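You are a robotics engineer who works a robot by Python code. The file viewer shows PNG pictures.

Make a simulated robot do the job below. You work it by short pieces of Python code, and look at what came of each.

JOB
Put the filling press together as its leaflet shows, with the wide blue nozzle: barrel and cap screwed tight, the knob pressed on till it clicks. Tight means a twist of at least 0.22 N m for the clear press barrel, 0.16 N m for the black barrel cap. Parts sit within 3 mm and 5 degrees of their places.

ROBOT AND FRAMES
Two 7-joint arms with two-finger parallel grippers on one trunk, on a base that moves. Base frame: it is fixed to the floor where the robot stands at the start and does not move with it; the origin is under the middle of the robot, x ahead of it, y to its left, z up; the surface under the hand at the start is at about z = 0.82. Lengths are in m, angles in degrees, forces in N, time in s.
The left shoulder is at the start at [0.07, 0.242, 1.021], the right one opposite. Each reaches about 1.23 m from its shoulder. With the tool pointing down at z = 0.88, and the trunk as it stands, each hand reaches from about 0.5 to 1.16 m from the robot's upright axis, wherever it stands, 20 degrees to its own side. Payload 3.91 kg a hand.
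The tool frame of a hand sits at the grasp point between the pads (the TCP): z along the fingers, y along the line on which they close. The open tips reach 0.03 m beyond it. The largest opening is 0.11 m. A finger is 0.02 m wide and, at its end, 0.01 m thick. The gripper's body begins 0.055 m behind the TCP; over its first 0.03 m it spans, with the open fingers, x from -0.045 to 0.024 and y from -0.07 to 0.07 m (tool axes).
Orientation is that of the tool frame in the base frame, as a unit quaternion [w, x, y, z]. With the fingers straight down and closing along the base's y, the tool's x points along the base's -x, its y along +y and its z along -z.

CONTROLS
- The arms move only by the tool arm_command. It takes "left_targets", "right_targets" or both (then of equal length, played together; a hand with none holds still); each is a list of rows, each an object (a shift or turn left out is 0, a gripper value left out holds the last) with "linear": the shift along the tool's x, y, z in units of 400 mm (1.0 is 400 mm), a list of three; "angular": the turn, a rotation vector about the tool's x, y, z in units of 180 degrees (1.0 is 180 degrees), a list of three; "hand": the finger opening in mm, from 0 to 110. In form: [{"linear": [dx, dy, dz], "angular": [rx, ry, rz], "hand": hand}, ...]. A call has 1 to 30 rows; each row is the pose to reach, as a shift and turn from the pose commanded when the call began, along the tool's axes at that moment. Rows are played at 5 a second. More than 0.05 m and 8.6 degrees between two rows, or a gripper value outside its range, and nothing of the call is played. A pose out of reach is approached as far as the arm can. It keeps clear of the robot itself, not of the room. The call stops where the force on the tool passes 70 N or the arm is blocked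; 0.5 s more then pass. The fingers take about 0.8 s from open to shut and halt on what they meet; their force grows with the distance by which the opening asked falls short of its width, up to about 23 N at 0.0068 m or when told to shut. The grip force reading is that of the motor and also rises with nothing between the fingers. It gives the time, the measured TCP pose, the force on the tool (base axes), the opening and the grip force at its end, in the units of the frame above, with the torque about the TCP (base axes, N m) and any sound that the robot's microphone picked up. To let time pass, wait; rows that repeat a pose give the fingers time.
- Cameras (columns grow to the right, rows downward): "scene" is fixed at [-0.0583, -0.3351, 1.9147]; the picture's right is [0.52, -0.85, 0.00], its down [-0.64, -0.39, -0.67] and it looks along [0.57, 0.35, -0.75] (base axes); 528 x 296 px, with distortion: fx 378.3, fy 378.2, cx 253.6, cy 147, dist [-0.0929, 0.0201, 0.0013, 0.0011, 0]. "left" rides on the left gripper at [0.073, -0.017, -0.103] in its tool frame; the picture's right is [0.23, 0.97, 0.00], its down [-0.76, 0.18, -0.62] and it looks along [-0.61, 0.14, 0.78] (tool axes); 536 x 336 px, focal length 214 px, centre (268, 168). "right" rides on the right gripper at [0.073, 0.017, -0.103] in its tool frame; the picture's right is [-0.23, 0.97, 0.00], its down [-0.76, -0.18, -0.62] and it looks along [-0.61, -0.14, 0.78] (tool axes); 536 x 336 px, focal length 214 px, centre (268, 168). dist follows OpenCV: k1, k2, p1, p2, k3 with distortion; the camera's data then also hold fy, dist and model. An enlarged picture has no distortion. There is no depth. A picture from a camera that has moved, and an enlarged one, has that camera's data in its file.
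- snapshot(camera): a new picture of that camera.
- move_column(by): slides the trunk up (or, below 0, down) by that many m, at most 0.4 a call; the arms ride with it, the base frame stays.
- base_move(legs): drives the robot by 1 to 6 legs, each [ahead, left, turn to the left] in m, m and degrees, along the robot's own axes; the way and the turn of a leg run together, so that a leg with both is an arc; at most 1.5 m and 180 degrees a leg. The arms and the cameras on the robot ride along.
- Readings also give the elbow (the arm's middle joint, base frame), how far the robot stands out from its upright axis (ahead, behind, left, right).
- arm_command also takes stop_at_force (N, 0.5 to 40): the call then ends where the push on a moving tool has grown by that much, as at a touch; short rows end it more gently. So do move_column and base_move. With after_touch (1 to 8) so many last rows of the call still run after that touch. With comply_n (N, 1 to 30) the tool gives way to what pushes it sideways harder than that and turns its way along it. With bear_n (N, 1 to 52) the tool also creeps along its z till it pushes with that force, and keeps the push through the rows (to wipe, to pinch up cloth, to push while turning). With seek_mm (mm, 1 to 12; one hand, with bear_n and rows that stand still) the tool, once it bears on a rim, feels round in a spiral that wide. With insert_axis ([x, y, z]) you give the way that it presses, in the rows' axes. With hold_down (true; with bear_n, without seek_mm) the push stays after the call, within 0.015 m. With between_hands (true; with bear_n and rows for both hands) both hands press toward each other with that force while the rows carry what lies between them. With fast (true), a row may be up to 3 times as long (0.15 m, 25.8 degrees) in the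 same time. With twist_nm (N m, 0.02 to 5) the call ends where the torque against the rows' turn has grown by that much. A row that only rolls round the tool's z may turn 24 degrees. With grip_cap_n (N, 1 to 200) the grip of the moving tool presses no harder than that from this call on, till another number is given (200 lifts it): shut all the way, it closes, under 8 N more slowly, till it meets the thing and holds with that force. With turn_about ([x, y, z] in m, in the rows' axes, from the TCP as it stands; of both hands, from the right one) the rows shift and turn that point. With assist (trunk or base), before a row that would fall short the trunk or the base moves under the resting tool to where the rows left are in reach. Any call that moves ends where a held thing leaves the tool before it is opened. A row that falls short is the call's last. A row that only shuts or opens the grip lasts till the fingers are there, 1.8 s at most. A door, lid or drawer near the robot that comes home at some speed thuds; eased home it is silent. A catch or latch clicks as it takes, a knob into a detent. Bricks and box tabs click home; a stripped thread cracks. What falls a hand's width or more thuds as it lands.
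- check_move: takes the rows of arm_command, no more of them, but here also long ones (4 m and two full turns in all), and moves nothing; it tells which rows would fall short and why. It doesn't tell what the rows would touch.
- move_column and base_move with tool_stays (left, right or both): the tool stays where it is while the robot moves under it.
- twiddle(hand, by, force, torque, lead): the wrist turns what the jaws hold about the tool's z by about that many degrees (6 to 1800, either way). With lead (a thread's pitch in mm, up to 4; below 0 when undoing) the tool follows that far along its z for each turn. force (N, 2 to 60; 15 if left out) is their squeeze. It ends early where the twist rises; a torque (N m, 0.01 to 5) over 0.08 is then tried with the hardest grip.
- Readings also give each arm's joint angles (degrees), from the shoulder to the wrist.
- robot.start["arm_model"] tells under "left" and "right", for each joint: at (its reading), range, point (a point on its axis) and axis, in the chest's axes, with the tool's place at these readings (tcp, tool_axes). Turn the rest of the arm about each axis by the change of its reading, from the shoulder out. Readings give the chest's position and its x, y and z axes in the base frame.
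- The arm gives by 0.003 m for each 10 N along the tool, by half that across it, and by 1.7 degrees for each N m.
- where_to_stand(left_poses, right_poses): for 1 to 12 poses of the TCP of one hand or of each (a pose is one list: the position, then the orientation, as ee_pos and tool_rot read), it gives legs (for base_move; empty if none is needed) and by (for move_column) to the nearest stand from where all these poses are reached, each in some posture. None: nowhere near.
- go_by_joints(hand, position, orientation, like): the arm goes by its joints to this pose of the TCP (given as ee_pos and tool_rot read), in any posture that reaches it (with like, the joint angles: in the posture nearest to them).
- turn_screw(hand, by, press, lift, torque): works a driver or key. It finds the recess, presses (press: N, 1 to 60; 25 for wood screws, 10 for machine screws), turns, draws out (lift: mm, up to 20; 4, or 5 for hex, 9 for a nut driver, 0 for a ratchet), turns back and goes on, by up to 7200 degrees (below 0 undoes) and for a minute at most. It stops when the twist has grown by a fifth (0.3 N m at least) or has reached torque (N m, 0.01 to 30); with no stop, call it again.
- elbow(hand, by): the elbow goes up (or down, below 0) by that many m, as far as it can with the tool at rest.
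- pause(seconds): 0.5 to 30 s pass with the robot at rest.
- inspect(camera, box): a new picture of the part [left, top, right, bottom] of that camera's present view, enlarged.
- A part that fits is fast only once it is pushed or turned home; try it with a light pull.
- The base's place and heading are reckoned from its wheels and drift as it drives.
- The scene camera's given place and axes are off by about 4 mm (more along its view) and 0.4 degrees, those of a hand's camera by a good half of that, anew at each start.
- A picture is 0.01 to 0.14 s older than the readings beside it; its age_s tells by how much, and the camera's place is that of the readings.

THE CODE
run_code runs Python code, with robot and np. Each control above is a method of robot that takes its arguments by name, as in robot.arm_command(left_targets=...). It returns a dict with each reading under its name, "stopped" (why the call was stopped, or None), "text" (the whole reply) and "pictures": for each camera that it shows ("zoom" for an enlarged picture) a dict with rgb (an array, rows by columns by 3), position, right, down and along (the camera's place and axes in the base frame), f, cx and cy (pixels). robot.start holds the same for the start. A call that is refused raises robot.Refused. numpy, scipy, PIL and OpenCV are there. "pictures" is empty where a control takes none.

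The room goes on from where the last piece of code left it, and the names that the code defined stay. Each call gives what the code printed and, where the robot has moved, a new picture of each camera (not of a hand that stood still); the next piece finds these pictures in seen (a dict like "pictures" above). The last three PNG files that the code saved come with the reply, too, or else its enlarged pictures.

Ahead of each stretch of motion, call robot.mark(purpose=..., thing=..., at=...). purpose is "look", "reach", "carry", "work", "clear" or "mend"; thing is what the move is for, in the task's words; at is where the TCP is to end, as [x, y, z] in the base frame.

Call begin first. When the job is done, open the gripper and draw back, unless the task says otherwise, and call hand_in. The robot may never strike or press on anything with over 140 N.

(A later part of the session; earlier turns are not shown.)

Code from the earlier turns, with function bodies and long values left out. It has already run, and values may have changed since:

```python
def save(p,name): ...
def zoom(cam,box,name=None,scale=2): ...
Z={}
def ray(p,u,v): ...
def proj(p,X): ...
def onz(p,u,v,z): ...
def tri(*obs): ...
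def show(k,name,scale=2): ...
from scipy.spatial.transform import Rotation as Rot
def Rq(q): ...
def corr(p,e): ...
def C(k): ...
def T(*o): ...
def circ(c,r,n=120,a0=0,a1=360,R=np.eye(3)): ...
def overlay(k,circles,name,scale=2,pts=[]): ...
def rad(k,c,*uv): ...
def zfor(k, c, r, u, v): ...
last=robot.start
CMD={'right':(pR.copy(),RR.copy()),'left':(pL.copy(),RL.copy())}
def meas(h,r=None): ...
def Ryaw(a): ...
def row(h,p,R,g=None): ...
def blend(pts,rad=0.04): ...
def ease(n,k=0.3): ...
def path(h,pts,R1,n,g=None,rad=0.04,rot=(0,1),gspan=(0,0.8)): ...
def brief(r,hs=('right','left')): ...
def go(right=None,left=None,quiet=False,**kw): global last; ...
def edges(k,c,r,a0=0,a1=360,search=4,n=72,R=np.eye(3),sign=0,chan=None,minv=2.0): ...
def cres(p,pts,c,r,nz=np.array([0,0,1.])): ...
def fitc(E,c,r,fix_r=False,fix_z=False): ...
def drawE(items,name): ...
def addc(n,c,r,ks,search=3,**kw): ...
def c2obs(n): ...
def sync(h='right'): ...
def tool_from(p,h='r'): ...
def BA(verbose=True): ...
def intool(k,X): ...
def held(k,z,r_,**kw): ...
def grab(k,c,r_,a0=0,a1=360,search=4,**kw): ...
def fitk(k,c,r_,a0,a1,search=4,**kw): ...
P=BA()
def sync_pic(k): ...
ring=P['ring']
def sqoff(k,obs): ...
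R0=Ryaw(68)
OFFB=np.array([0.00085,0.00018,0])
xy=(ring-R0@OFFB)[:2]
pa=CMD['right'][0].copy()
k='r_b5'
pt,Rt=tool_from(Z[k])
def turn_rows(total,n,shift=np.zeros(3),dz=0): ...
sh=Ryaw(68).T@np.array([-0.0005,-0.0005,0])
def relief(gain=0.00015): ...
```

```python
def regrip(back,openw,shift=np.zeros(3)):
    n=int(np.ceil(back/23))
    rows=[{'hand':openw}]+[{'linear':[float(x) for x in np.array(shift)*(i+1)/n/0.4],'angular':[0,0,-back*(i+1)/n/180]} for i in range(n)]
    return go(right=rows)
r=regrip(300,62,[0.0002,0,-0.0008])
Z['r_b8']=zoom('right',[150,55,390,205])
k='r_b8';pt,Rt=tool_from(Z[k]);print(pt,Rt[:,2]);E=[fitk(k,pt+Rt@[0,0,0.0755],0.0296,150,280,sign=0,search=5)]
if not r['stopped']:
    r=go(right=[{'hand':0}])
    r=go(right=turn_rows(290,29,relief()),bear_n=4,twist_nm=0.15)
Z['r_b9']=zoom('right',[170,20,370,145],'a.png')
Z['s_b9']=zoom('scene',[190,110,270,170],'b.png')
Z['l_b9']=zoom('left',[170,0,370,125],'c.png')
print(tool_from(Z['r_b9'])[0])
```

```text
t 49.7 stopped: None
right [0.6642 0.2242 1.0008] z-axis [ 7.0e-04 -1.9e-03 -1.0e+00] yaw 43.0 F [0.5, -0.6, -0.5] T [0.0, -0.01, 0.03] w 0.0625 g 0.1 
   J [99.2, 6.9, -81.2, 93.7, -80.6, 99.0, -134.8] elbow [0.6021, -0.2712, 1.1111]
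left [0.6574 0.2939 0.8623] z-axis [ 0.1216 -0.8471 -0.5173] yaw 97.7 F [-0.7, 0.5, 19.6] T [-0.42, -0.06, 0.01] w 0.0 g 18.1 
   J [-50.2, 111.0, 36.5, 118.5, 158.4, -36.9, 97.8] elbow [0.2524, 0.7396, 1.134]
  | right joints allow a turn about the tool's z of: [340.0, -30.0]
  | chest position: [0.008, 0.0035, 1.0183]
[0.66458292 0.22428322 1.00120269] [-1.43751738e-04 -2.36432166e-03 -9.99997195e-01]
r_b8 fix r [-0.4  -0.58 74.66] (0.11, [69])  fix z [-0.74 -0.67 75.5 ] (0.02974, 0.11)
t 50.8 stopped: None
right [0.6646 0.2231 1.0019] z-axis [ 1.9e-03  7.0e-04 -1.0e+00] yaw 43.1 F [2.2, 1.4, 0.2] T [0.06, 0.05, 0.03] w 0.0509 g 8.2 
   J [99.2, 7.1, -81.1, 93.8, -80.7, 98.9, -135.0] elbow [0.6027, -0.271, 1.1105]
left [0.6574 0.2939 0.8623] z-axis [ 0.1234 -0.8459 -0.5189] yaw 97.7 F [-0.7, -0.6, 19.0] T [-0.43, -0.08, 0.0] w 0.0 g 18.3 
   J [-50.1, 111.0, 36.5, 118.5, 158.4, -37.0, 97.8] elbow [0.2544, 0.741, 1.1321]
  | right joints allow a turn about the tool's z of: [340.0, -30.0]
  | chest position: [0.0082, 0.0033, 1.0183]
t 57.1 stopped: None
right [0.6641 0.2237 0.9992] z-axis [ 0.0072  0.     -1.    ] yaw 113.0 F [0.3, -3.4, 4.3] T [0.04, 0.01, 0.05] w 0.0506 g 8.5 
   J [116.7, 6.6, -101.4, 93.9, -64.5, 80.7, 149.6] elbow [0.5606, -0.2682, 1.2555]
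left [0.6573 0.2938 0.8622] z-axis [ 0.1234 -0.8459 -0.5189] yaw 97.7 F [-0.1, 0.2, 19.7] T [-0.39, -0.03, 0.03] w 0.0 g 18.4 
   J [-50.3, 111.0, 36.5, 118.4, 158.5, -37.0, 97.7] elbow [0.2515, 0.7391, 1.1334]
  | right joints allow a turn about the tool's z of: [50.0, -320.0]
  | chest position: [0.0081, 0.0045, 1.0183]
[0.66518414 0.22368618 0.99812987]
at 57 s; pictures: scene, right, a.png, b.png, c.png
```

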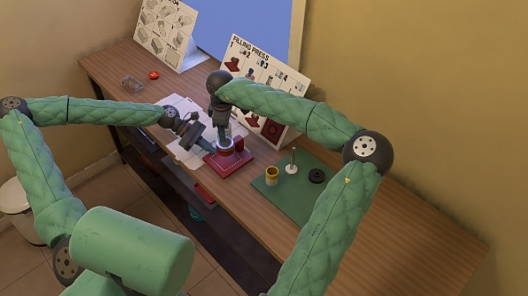

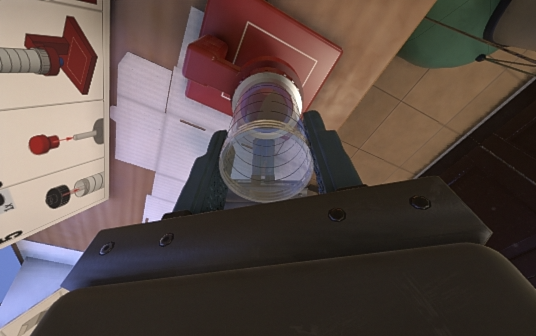

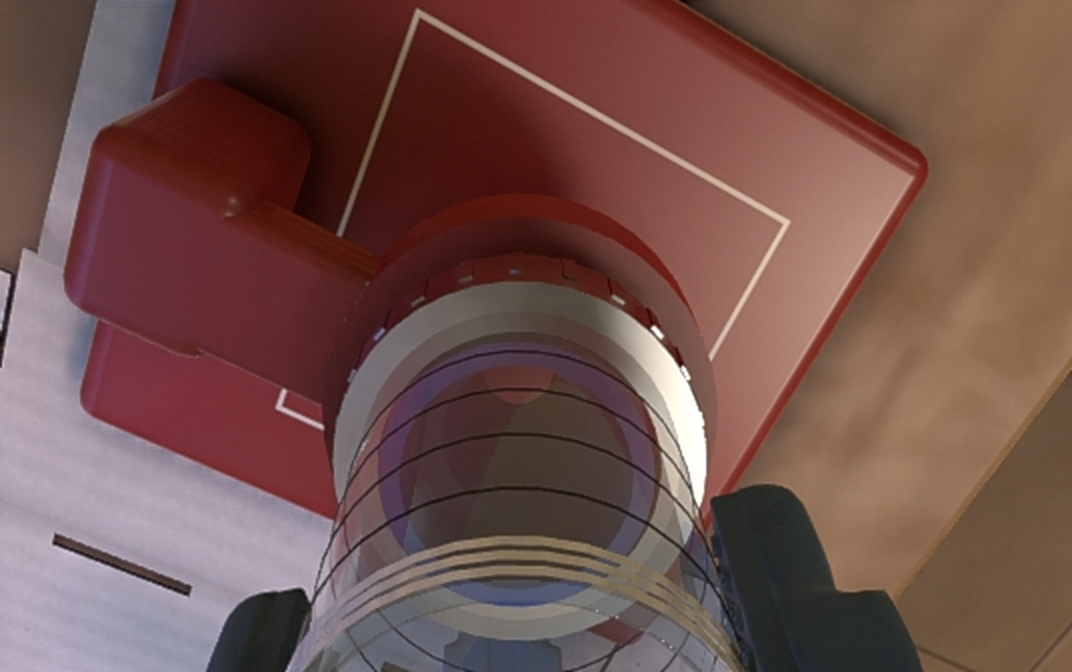

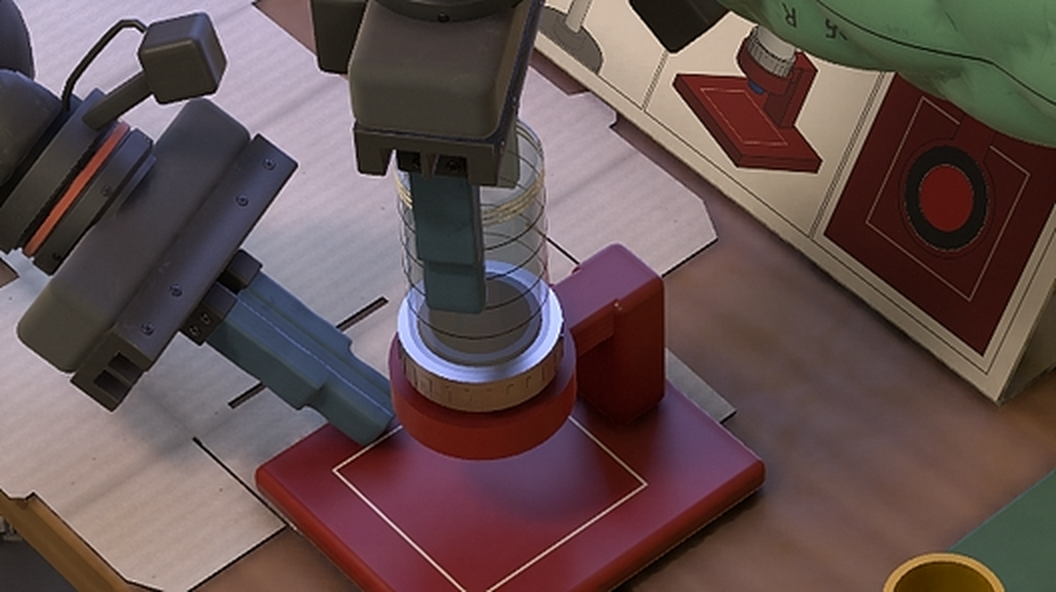

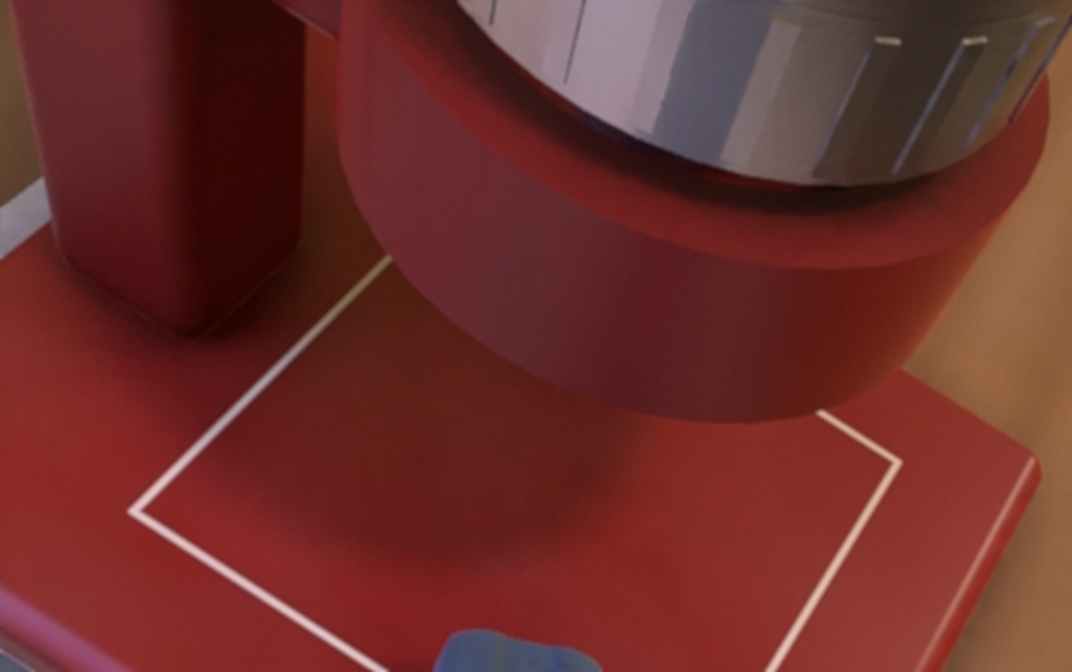

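```python
r=regrip(290,62,[0,0,-0.0008])
Z['r_b8']=zoom('right',[150,55,390,205])
k='r_b8';pt,Rt=tool_from(Z[k]);print(pt,Rt[:,2]);E=[fitk(k,pt+Rt@[0,0,0.075],0.0296,150,280,sign=0,search=5)]
if not r['stopped']:
    r=go(right=[{'hand':0}],quiet=True)
    r=go(right=turn_rows(290,29,relief()),bear_n=4,twist_nm=0.15)
Z['r_b9']=zoom('right',[170,20,370,145],'a.png')
Z['s_b9']=zoom('scene',[190,110,270,170],'b.png')
Z['l_b10']=zoom('left',[170,0,370,125],'c.png')
print(tool_from(Z['r_b9'])[0])
```

```text
t 61.6 stopped: None
right [0.6651 0.2239 0.9967] z-axis [ 0.  0. -1.] yaw 43.3 F [-0.1, 0.2, 0.1] T [-0.03, 0.01, 0.0] w 0.0627 g 0.1 
   J [98.0, 6.8, -80.2, 93.7, -81.8, 99.9, -135.0] elbow [0.6055, -0.2691, 1.0963]
left [0.6574 0.2939 0.8623] z-axis [ 0.1234 -0.8459 -0.5189] yaw 97.7 F [-0.4, -0.6, 19.6] T [-0.44, -0.03, -0.01] w 0.0 g 18.2 
   J [-50.1, 111.0, 36.5, 118.5, 158.4, -37.0, 97.9] elbow [0.2507, 0.7408, 1.1346]
  | right joints allow a turn about the tool's z of: [340.0, -30.0]
  | chest position: [0.0072, 0.0034, 1.0188]
[0.66557113 0.22485244 0.99717532] [ 9.11365417e-04  4.30358553e-04 -9.99999492e-01]
r_b8 fix r [ 0.09 -0.11 73.22] (0.13, [69])  fix z [-0.65 -0.29 75.  ] (0.0299, 0.13)
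t 69.1 stopped: None
right [0.6645 0.2226 0.9948] z-axis [ 0.0055  0.0083 -0.9999] yaw 112.8 F [-2.1, 0.5, 6.2] T [0.02, -0.04, 0.03] w 0.0505 g 8.2 
   J [113.8, 7.2, -98.5, 94.1, -67.4, 82.9, 150.9] elbow [0.569, -0.2755, 1.2335]
left [0.6573 0.294  0.8623] z-axis [ 0.1234 -0.8459 -0.5189] yaw 97.7 F [-0.2, 0.1, 19.5] T [-0.4, -0.07, 0.04] w 0.0 g 18.7 
   J [-50.2, 111.0, 36.5, 118.4, 158.5, -37.0, 97.8] elbow [0.2559, 0.7399, 1.132]
  | right joints allow a turn about the tool's z of: [50.0, -320.0]
  | chest position: [0.0061, 0.0031, 1.0179]
[0.66388798 0.2236467  0.99369663]
at 69 s; pictures: scene, right, a.png, b.png, c.png
```

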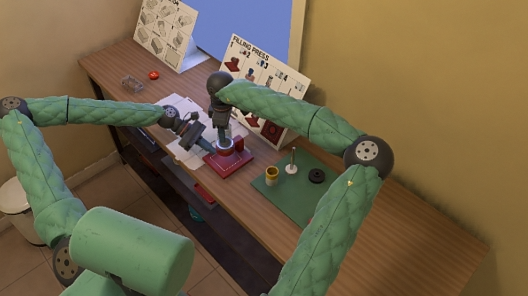

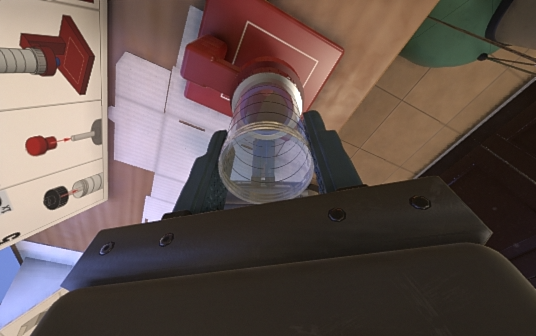

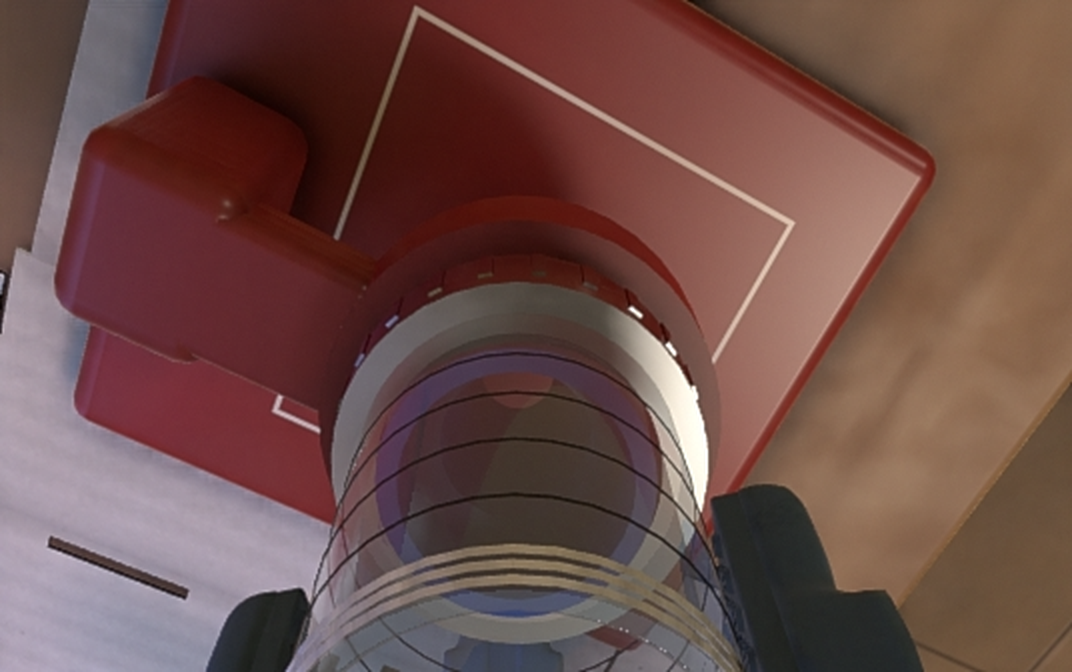

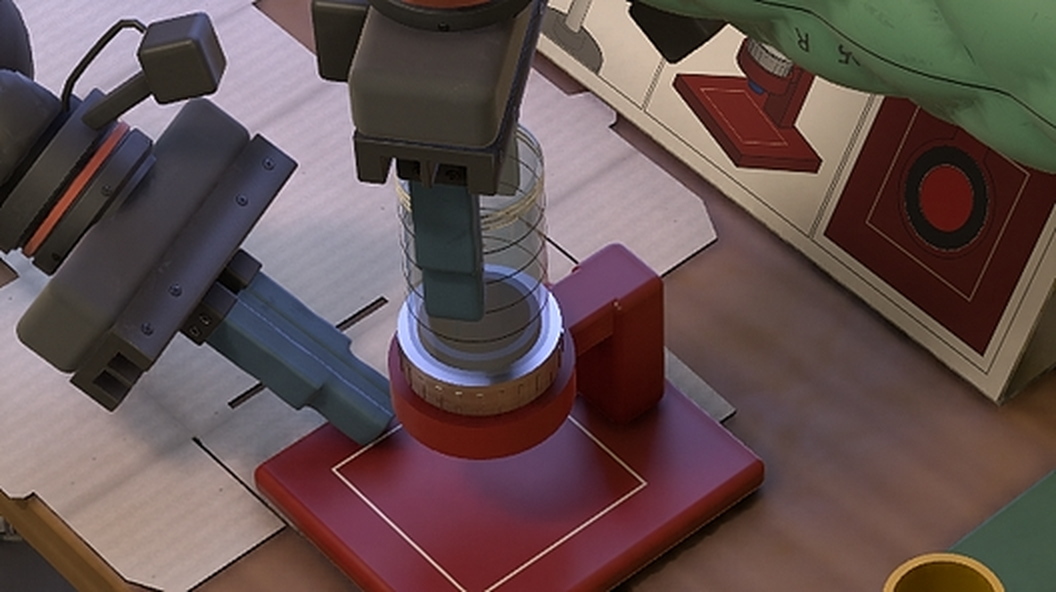

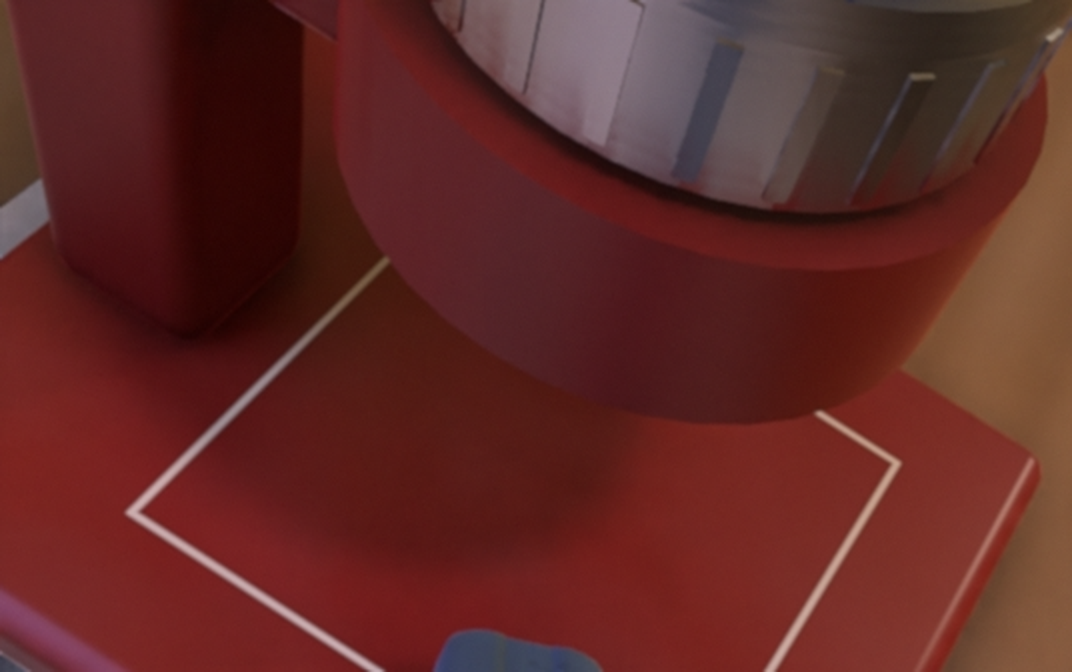

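```python
r=regrip(270,62,[0,0,-0.0008])
if not r['stopped']:
    r=go(right=[{'hand':0}],quiet=True)
    Z['r_b10']=zoom('right',[170,20,370,145])
    r=go(right=turn_rows(270,30,relief()),bear_n=3,twist_nm=0.15)
Z['r_b11']=zoom('right',[170,20,370,145],'a.png')
Z['s_b11']=zoom('scene',[190,110,270,170],'b.png')
Z['l_b11']=zoom('left',[170,0,370,125],'c.png')
print(tool_from(Z['r_b11'])[0])
```

```text
t 73.2 stopped: None
right [0.6639 0.2234 0.9929] z-axis [-0.0012  0.0059 -1.    ] yaw 23.4 F [-0.4, 0.1, 0.0] T [0.01, 0.0, 0.0] w 0.0616 g 0.2 
   J [97.5, 6.9, -80.0, 94.0, -82.0, 99.7, -114.9] elbow [0.6058, -0.2713, 1.097]
left [0.6574 0.2939 0.8623] z-axis [ 0.1234 -0.8459 -0.5189] yaw 97.7 F [-0.5, -0.2, 20.0] T [-0.42, -0.03, 0.01] w 0.0 g 18.4 
   J [-50.0, 111.0, 36.5, 118.5, 158.4, -37.0, 98.0] elbow [0.2552, 0.7411, 1.1333]
  | right joints allow a turn about the tool's z of: [320.0, -50.0]
  | chest position: [0.0077, 0.0046, 1.0173]
t 78.5 stopped: stopped in row 19 (right hand): the torque grew by the amount asked; the commanded pose is now the measured one
right [0.6638 0.2236 0.9924] z-axis [-0.0043  0.0047 -1.    ] yaw -131.8 F [-0.1, -1.1, 1.2] T [0.01, 0.09, -0.13] w 0.0503 g 8.0 
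   J [103.7, 7.6, -87.2, 93.9, -76.3, 93.1, 39.0] elbow [0.5942, -0.2798, 1.149]
left [0.6574 0.2938 0.8623] z-axis [ 0.1234 -0.8459 -0.5189] yaw 97.7 F [0.4, -0.1, 19.8] T [-0.41, -0.07, -0.03] w 0.0 g 18.1 
   J [-50.0, 111.0, 36.5, 118.5, 158.4, -37.0, 97.9] elbow [0.2552, 0.7411, 1.1333]
  | right joints allow a turn about the tool's z of: [170.0, -210.0]
  | chest position: [0.0076, 0.0044, 1.0173]
  | stopped in row 19 (right hand): the torque grew by the amount asked; the commanded pose is now the measured one
[0.66604689 0.22488215 0.98997437]
at 79 s; pictures: scene, right, a.png, b.png, c.png
```

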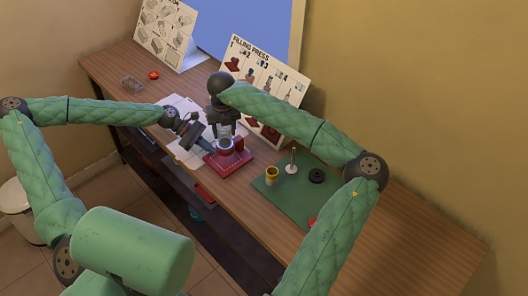

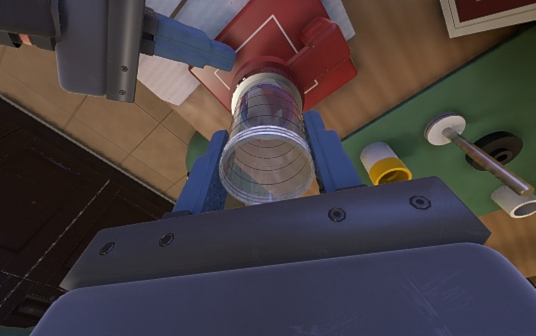

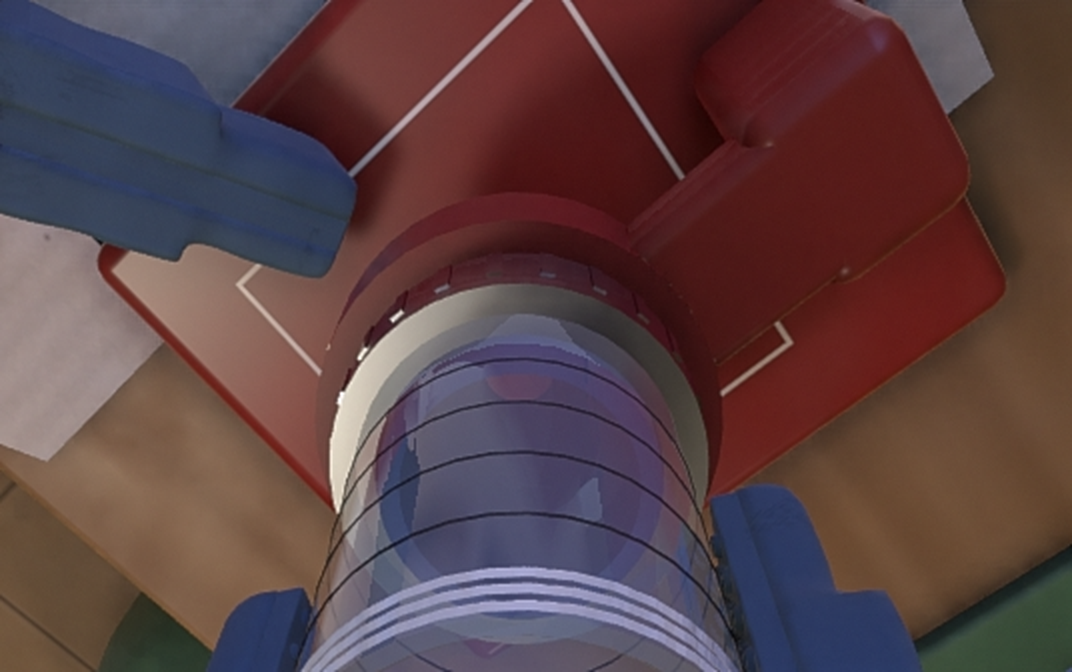

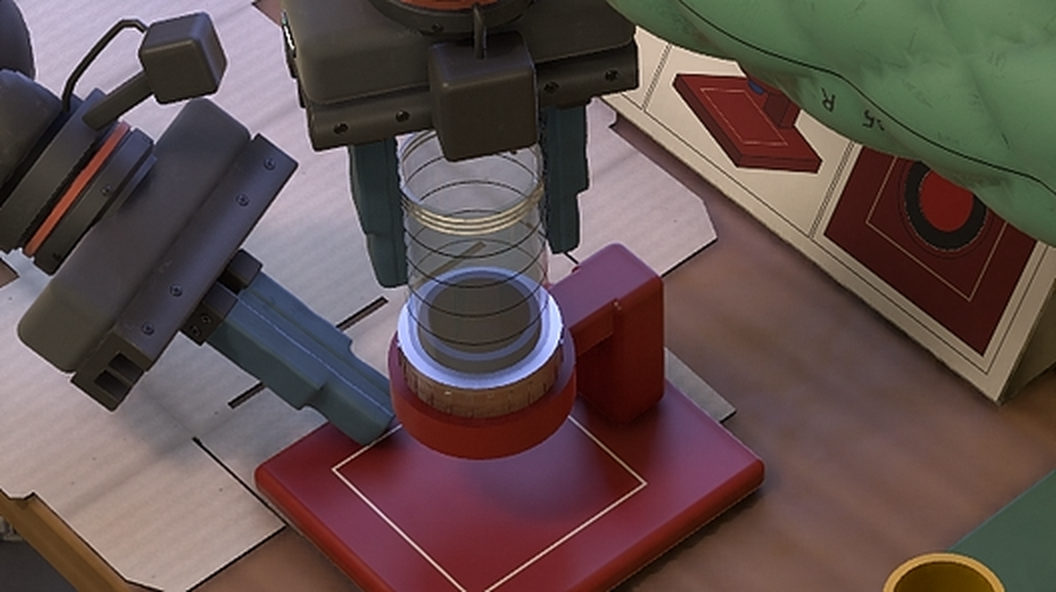

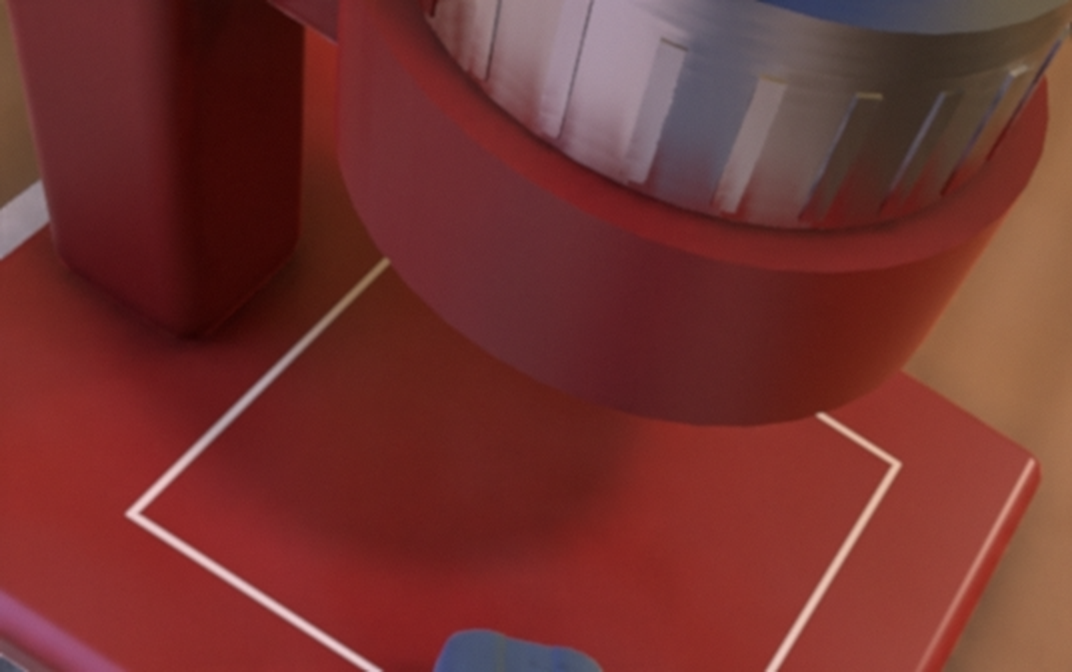

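```python
rows=[{'hand':0}]+turn_rows(4,4)
r=go(right=rows,grip_cap_n=20,twist_nm=0.45)
Z['r_b12']=zoom('right',[170,20,370,145],'a.png')
Z['l_b12']=zoom('left',[170,0,370,125],'c.png')
```

```text
t 80.1 stopped: None
right [0.6638 0.2236 0.9924] z-axis [ 0.0014  0.0071 -1.    ] yaw -134.7 F [-1.2, -1.7, 0.5] T [0.01, -0.05, 0.3] w 0.0501 g 17.8 
   J [103.8, 7.6, -87.4, 94.0, -76.3, 92.8, 41.8] elbow [0.5954, -0.2803, 1.1483]
left [0.6574 0.2938 0.8623] z-axis [ 0.1234 -0.8446 -0.521 ] yaw 97.7 F [0.3, 0.1, 19.5] T [-0.35, -0.09, 0.0] w 0.0 g 18.4 
   J [-50.0, 111.0, 36.4, 118.5, 158.3, -37.0, 98.0] elbow [0.2552, 0.7411, 1.1333]
  | right joints allow a turn about the tool's z of: [160.0, -210.0]
  | chest position: [0.0077, 0.0044, 1.0173]
at 80 s; pictures: scene, a.png, c.png
```

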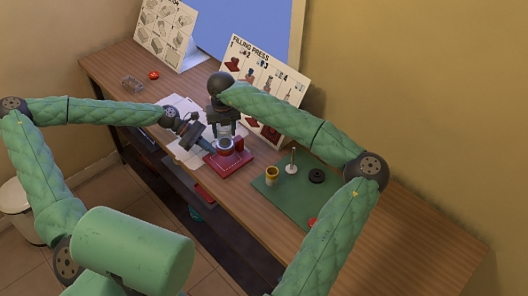

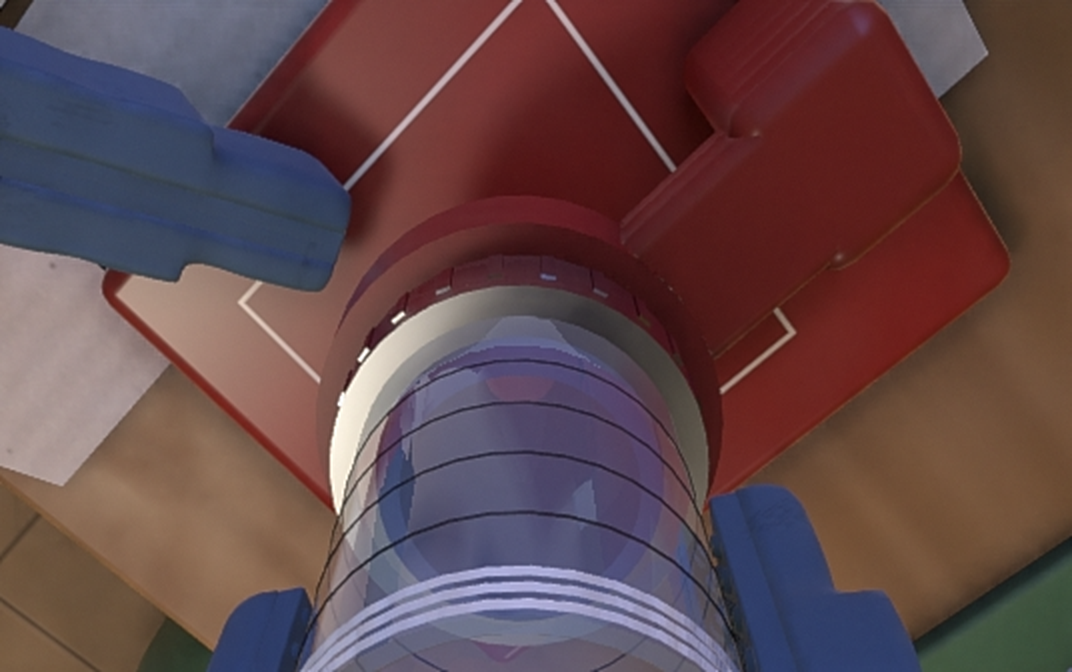

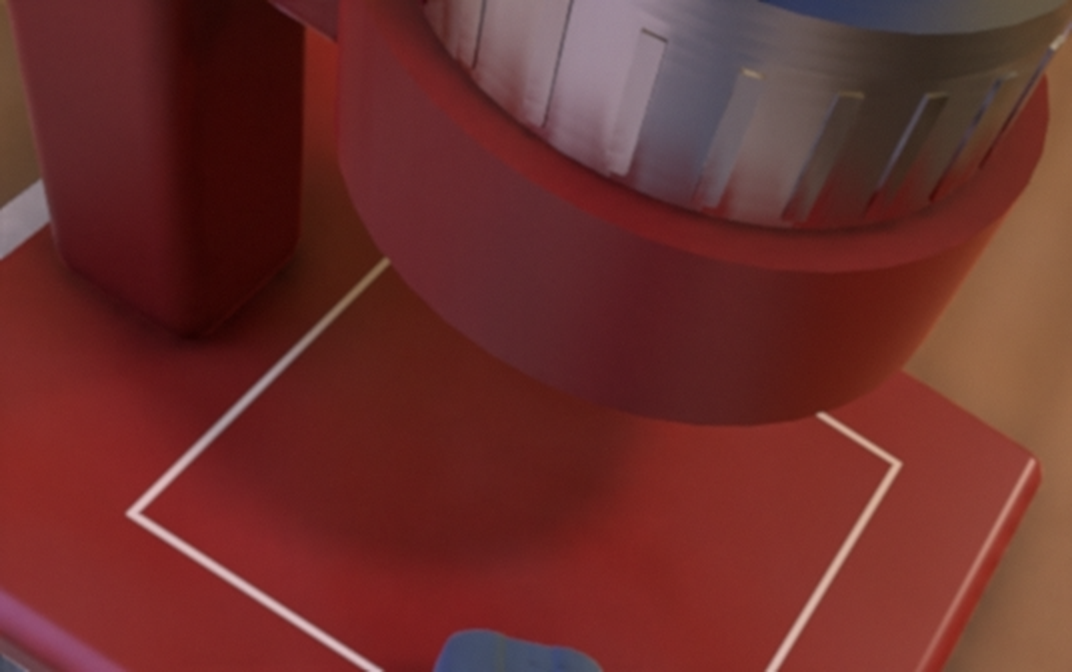

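```python
rows=turn_rows(3,3); rows+= [rows[-1]]*2
r=go(right=rows)
Z['r_b13']=zoom('right',[150,55,390,205],'a.png')
Z['l_b13']=zoom('left',[170,0,370,125],'c.png')
```

```text
t 81.2 stopped: None
right [0.6638 0.2236 0.9924] z-axis [-0.001   0.0082 -1.    ] yaw -137.7 F [-0.9, -2.9, 0.8] T [0.03, 0.05, 0.32] w 0.0501 g 17.8 
   J [104.0, 7.6, -87.6, 94.0, -76.1, 92.6, 44.7] elbow [0.5949, -0.2793, 1.1534]
left [0.6574 0.2938 0.8623] z-axis [ 0.1246 -0.8451 -0.5199] yaw 97.6 F [-0.7, -0.5, 18.8] T [-0.41, -0.04, 0.02] w 0.0 g 18.1 
   J [-50.0, 111.0, 36.5, 118.5, 158.4, -37.0, 97.9] elbow [0.2552, 0.7411, 1.1333]
  | right joints allow a turn about the tool's z of: [160.0, -210.0]
  | chest position: [0.0076, 0.0042, 1.0173]
at 81 s; pictures: scene, right, a.png, c.png
```

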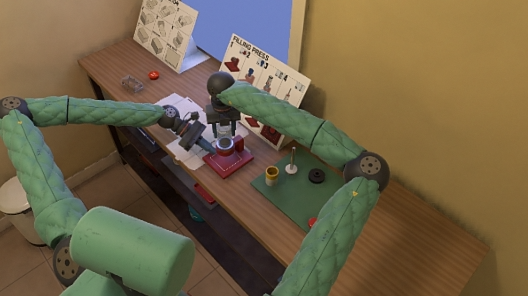

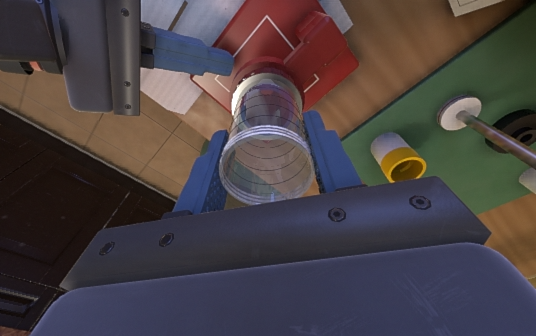

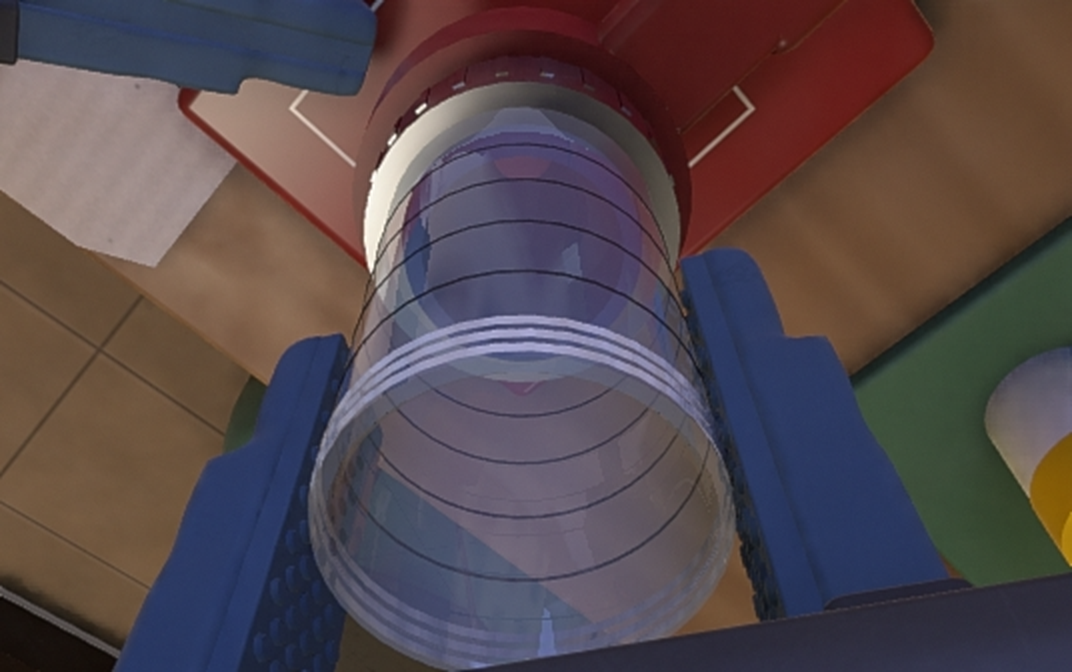

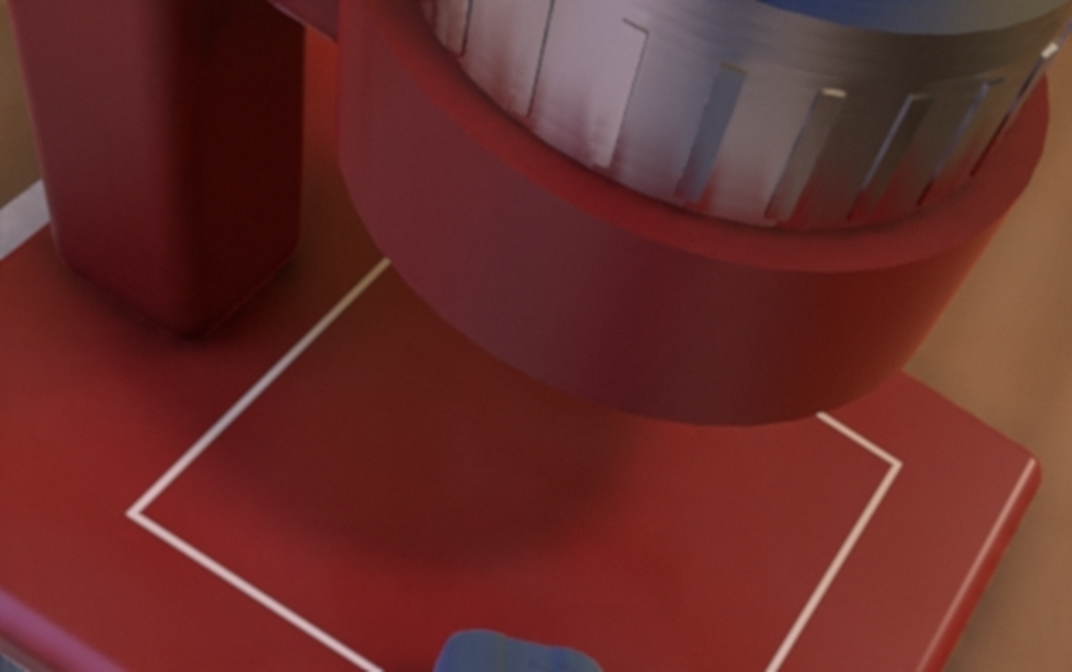

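```python
robot.mark(purpose="clear",thing="clear press barrel",at=[0.6645,0.2238,1.06])
r=go(right=[{'hand':66}],grip_cap_n=200,quiet=True)
Z['r_b14']=zoom('right',[150,55,390,205])
k='r_b14';pt,Rt=tool_from(Z[k]);print(pt,Rt[:,2],meas('right')[0],meas('right')[1][:,2]);E=[fitk(k,pt+Rt@[0,0,0.072],0.0296,-40,130,sign=0,search=5)]
CMD['right']=meas('right'); sync_pic(k); CMD['right']=((pt+meas('right')[0])/2,CMD['right'][1])
p0,R0=CMD['right']; q=P['rodtop']
robot.mark(purpose="reach",thing="plunger",at=[float(x) for x in q])
rows=path('right',[[*p0[:2],1.085],[q[0],q[1],1.06],[q[0],q[1],1.005]],Ryaw(-20),26,g=40,rad=[0.04,0.04],rot=(0.08,0.98),gspan=(0.3,0.9))
ck=robot.check_move(right_targets=rows)['text'];print(ck)
if 'every row' in ck:
    r=go(right=rows)
    Z['r_p1']=zoom('right',[170,20,370,145],'a.png')
    Z['s_p1']=zoom('scene',[190,110,270,170],'b.png')
```

```text
[0.66492248 0.22472845 0.99065864] [-0.00249223  0.00582307 -0.99997994] [0.6637 0.2235 0.9925] [-2.54114097e-04  6.32083806e-03 -9.99979991e-01]
r_b14 fix r [-5.300e-01 -7.000e-02  7.024e+01] (0.15, [69])  fix z [-1.26 -0.25 72.  ] (0.0299, 0.15)
every row is in reach
t 88.0 stopped: None
right [ 0.7463 -0.0058  1.0053] z-axis [-7.0e-04 -3.9e-03 -1.0e+00] yaw -19.8 F [0.5, -0.4, 0.2] T [0.01, -0.01, 0.0] w 0.0404 g 0.0 
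   J [99.4, 28.1, -82.4, 99.2, -80.0, 100.4, -87.6] elbow [0.556, -0.4646, 1.1043]
left [0.6574 0.2938 0.8623] z-axis [ 0.1221 -0.8454 -0.52  ] yaw 97.8 F [-0.2, 0.6, 20.0] T [-0.41, -0.06, -0.01] w 0.0 g 17.6 
   J [-50.1, 110.8, 36.5, 118.4, 158.4, -37.2, 97.7] elbow [0.253, 0.7393, 1.1334]
  | right joints allow a turn about the tool's z of: [290.0, -80.0]
  | chest position: [0.007, 0.0011, 1.0179]
at 88 s; pictures: scene, right, a.png, b.png
```

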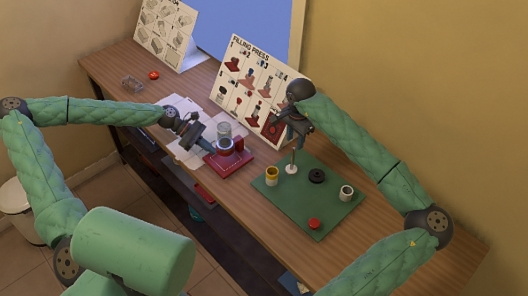

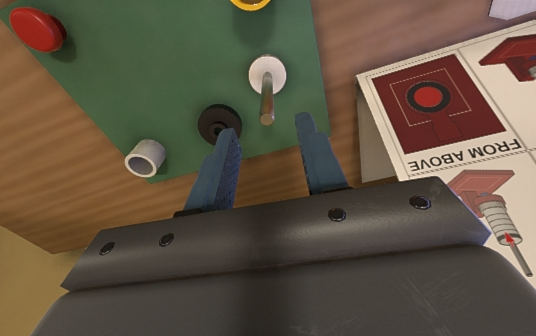

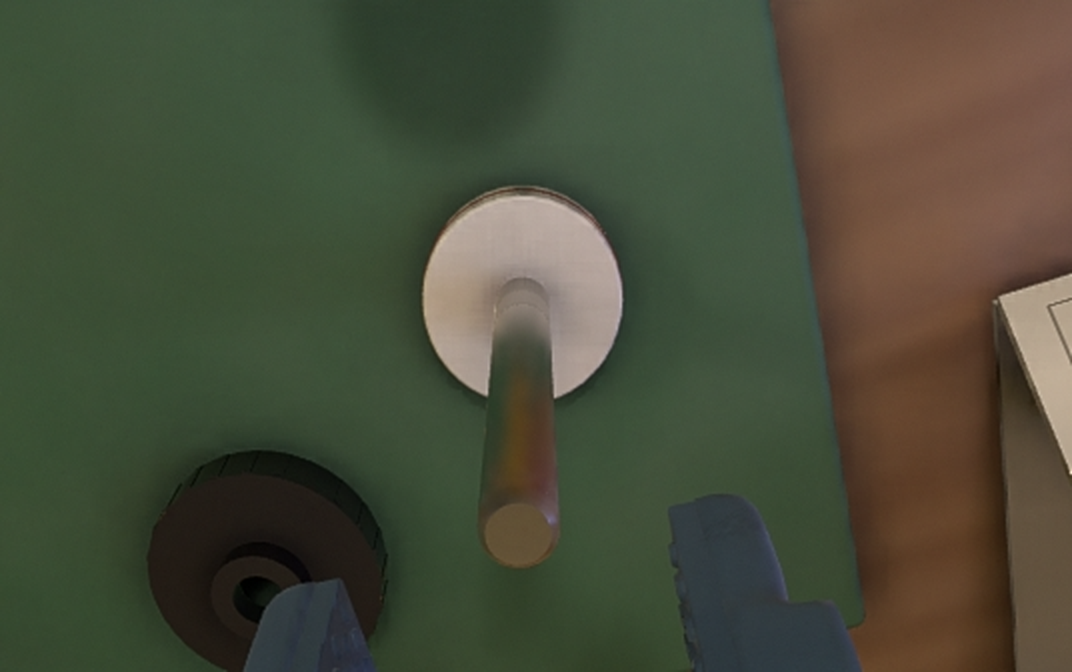

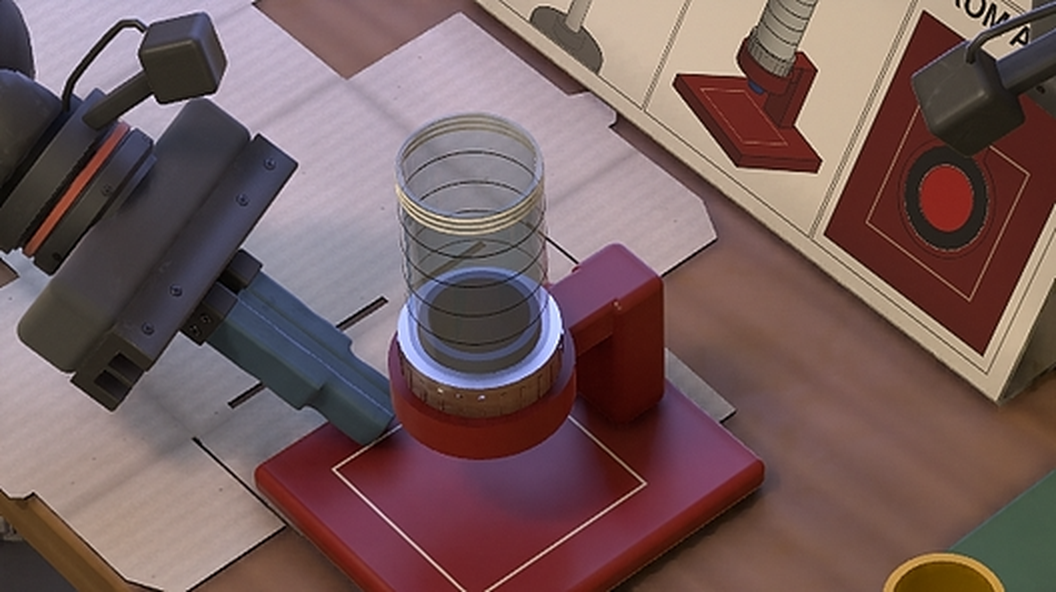

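```python
k='r_p1';pt,Rt=tool_from(Z[k]);print(pt,Rt[:,2])
E=[fitk(k,P['disc'],0.022,10,310,sign=-1,search=2.5)]
for z in(0.953,0.954,0.955): print(z,np.round(intool(k,onz(C(k),519/2,535/2,z))*1000,2))
print(T(('r_p1',519,535),('r_n5m',472,626),('s_pl2',544,117)))
E.append(fitk('s_p1',ring-[0,0,0.011],0.0339,130,300,sign=0,search=4))
E.append(fitk('s_p1',np.array([0.6647,0.2235,0.9205]),0.0296,0,360,sign=-1,search=4))
for n,u,v in[('sq2',332,469),('sq4',646,483)]: print(n,np.round((onz(C('s_p1'),u/2,v/2,P[n][2])-P[n])*1000,1))
drawE(E,'a.png')
Z['r_p1k']=zoom('right',[0,0,110,70],'b.png')
overlay('s_p1',[([0.6647,0.2237,1.005],0.0252),([0.6647,0.2237,1.005],0.023),([0.6647,0.2237,0.927],0.0217)],'c.png')
```

```text
[ 0.74921896 -0.0048871   1.0046787 ] [-0.00152009 -0.00181331 -0.9999972 ]
r_p1 fix r [2.2300e+00 5.0000e-02 1.6134e+02] (0.5, [29])  fix z [  0.89   0.68 165.02] (0.02272, 0.23)
0.953 [-0.17 -0.12 51.68]
0.954 [ 3.000e-01 -1.000e-02  5.068e+01]
0.955 [ 0.77  0.11 49.68]
(array([ 0.7482, -0.0055,  0.9524]), array([0.0013, 0.0007, 0.0007]))
s_p1 (array([0.65905, 0.21904, 0.9139 ]), 0.0339, 0.15, [57]) (array([0.66567, 0.22417, 0.90466]), 0.03421, 0.15, [57])
s_p1 (array([0.6644 , 0.22324, 0.9221 ]), 0.0296, 0.14, [72]) (array([0.66556, 0.22414, 0.9205 ]), 0.02965, 0.14, [72])
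sq2 [ 0.6  2.4 -0. ]
sq4 [0.9 1.7 0. ]
at 88 s; pictures: a.png, b.png, c.png
```

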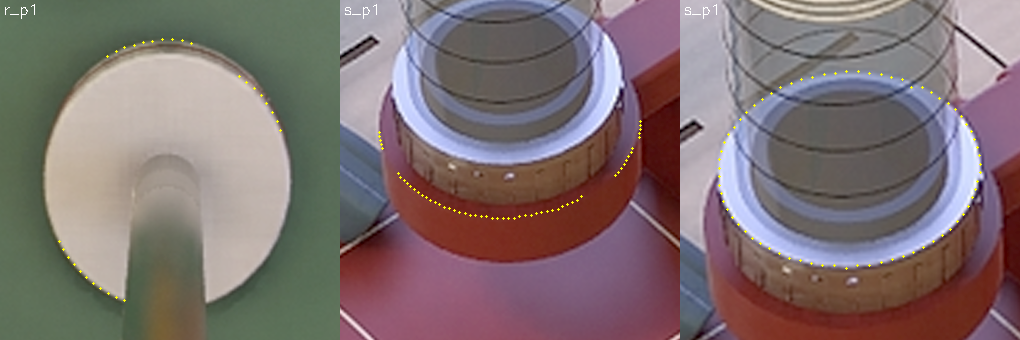

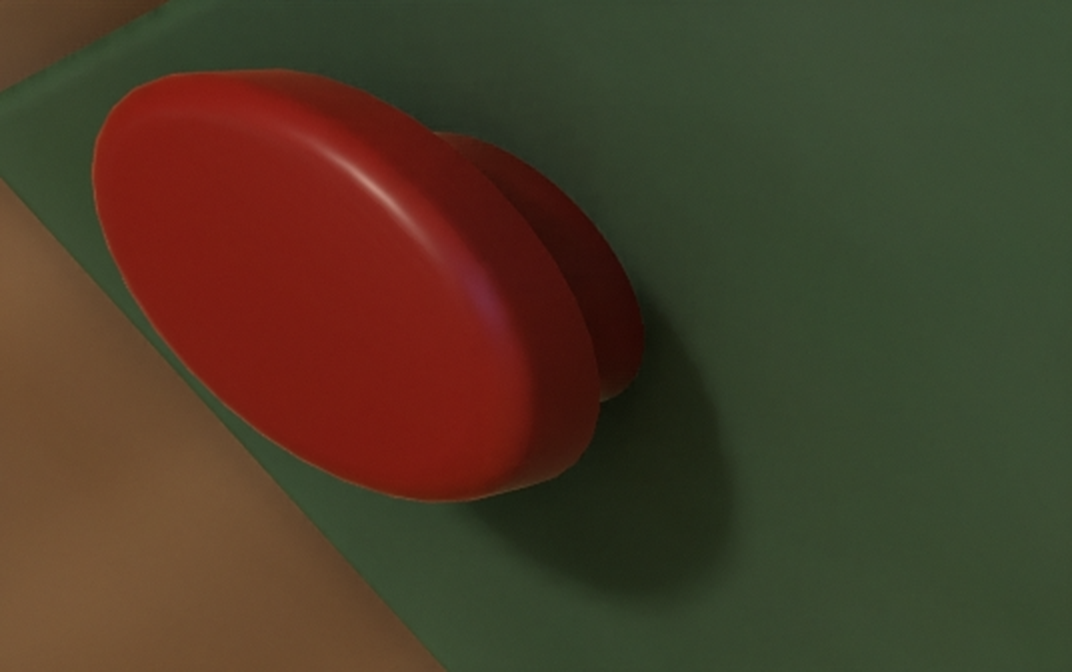

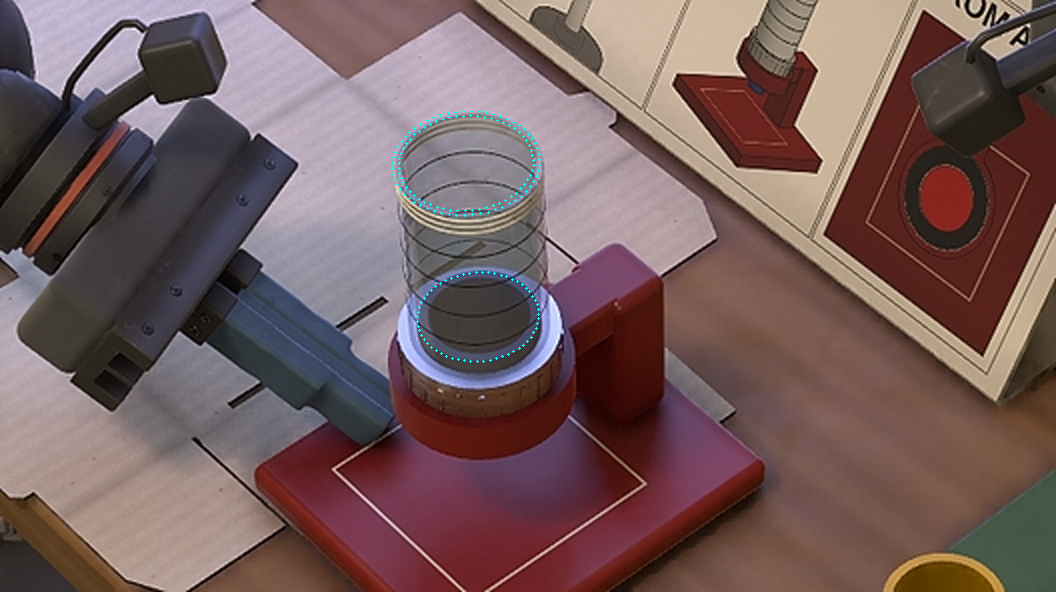

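```python
AX=np.array([0.6656,0.2242])
CMD['right']=(np.array([0.7463,-0.0058,1.005]),Rot.from_rotvec([-0.0025,0.0008,0]).as_matrix()@CMD['right'][1])
r=go(right=path('right',[[0.7462,-0.0058,0.954]],Ryaw(-20),7,g=24),quiet=True)
r=go(right=[{'hand':0}]*2)
Z['r_p2']=zoom('right',[160,45,380,190],'a.png')
k='r_p2';pt,Rt=tool_from(Z[k]);print(pt,Rt[:,2])
E=[fitk(k,pt+Rt@[0,0,0.1143],0.022,30,290,sign=-1,search=3.5)]
drawE(E,'b.png')
```

```text
t 90.7 stopped: None
right [ 0.7465 -0.0059  0.9536] z-axis [-0.0043 -0.0013 -1.    ] yaw -19.8 F [-0.3, 0.2, 0.5] T [0.02, 0.0, -0.02] w 0.0112 g 22.6 
   J [96.3, 28.7, -83.8, 100.9, -83.0, 97.7, -87.2] elbow [0.561, -0.4692, 1.0762]
left [0.6573 0.2938 0.8623] z-axis [ 0.1221 -0.8454 -0.52  ] yaw 97.8 F [-0.4, -0.2, 19.6] T [-0.42, -0.07, -0.01] w 0.0 g 17.6 
   J [-50.1, 110.8, 36.5, 118.4, 158.4, -37.2, 97.8] elbow [0.253, 0.7393, 1.1334]
  | right joints allow a turn about the tool's z of: [260.0, -80.0]
  | chest position: [0.007, 0.0011, 1.0179]
[ 0.74672498 -0.00411577  0.95269293] [-2.68394710e-03  9.51552084e-04 -9.99995945e-01]
r_p2 fix r [ -0.78  -0.47 113.4 ] (0.18, [72])  fix z [ -1.07  -0.55 114.3 ] (0.02209, 0.18)
at 91 s; pictures: scene, right, a.png, b.png
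```

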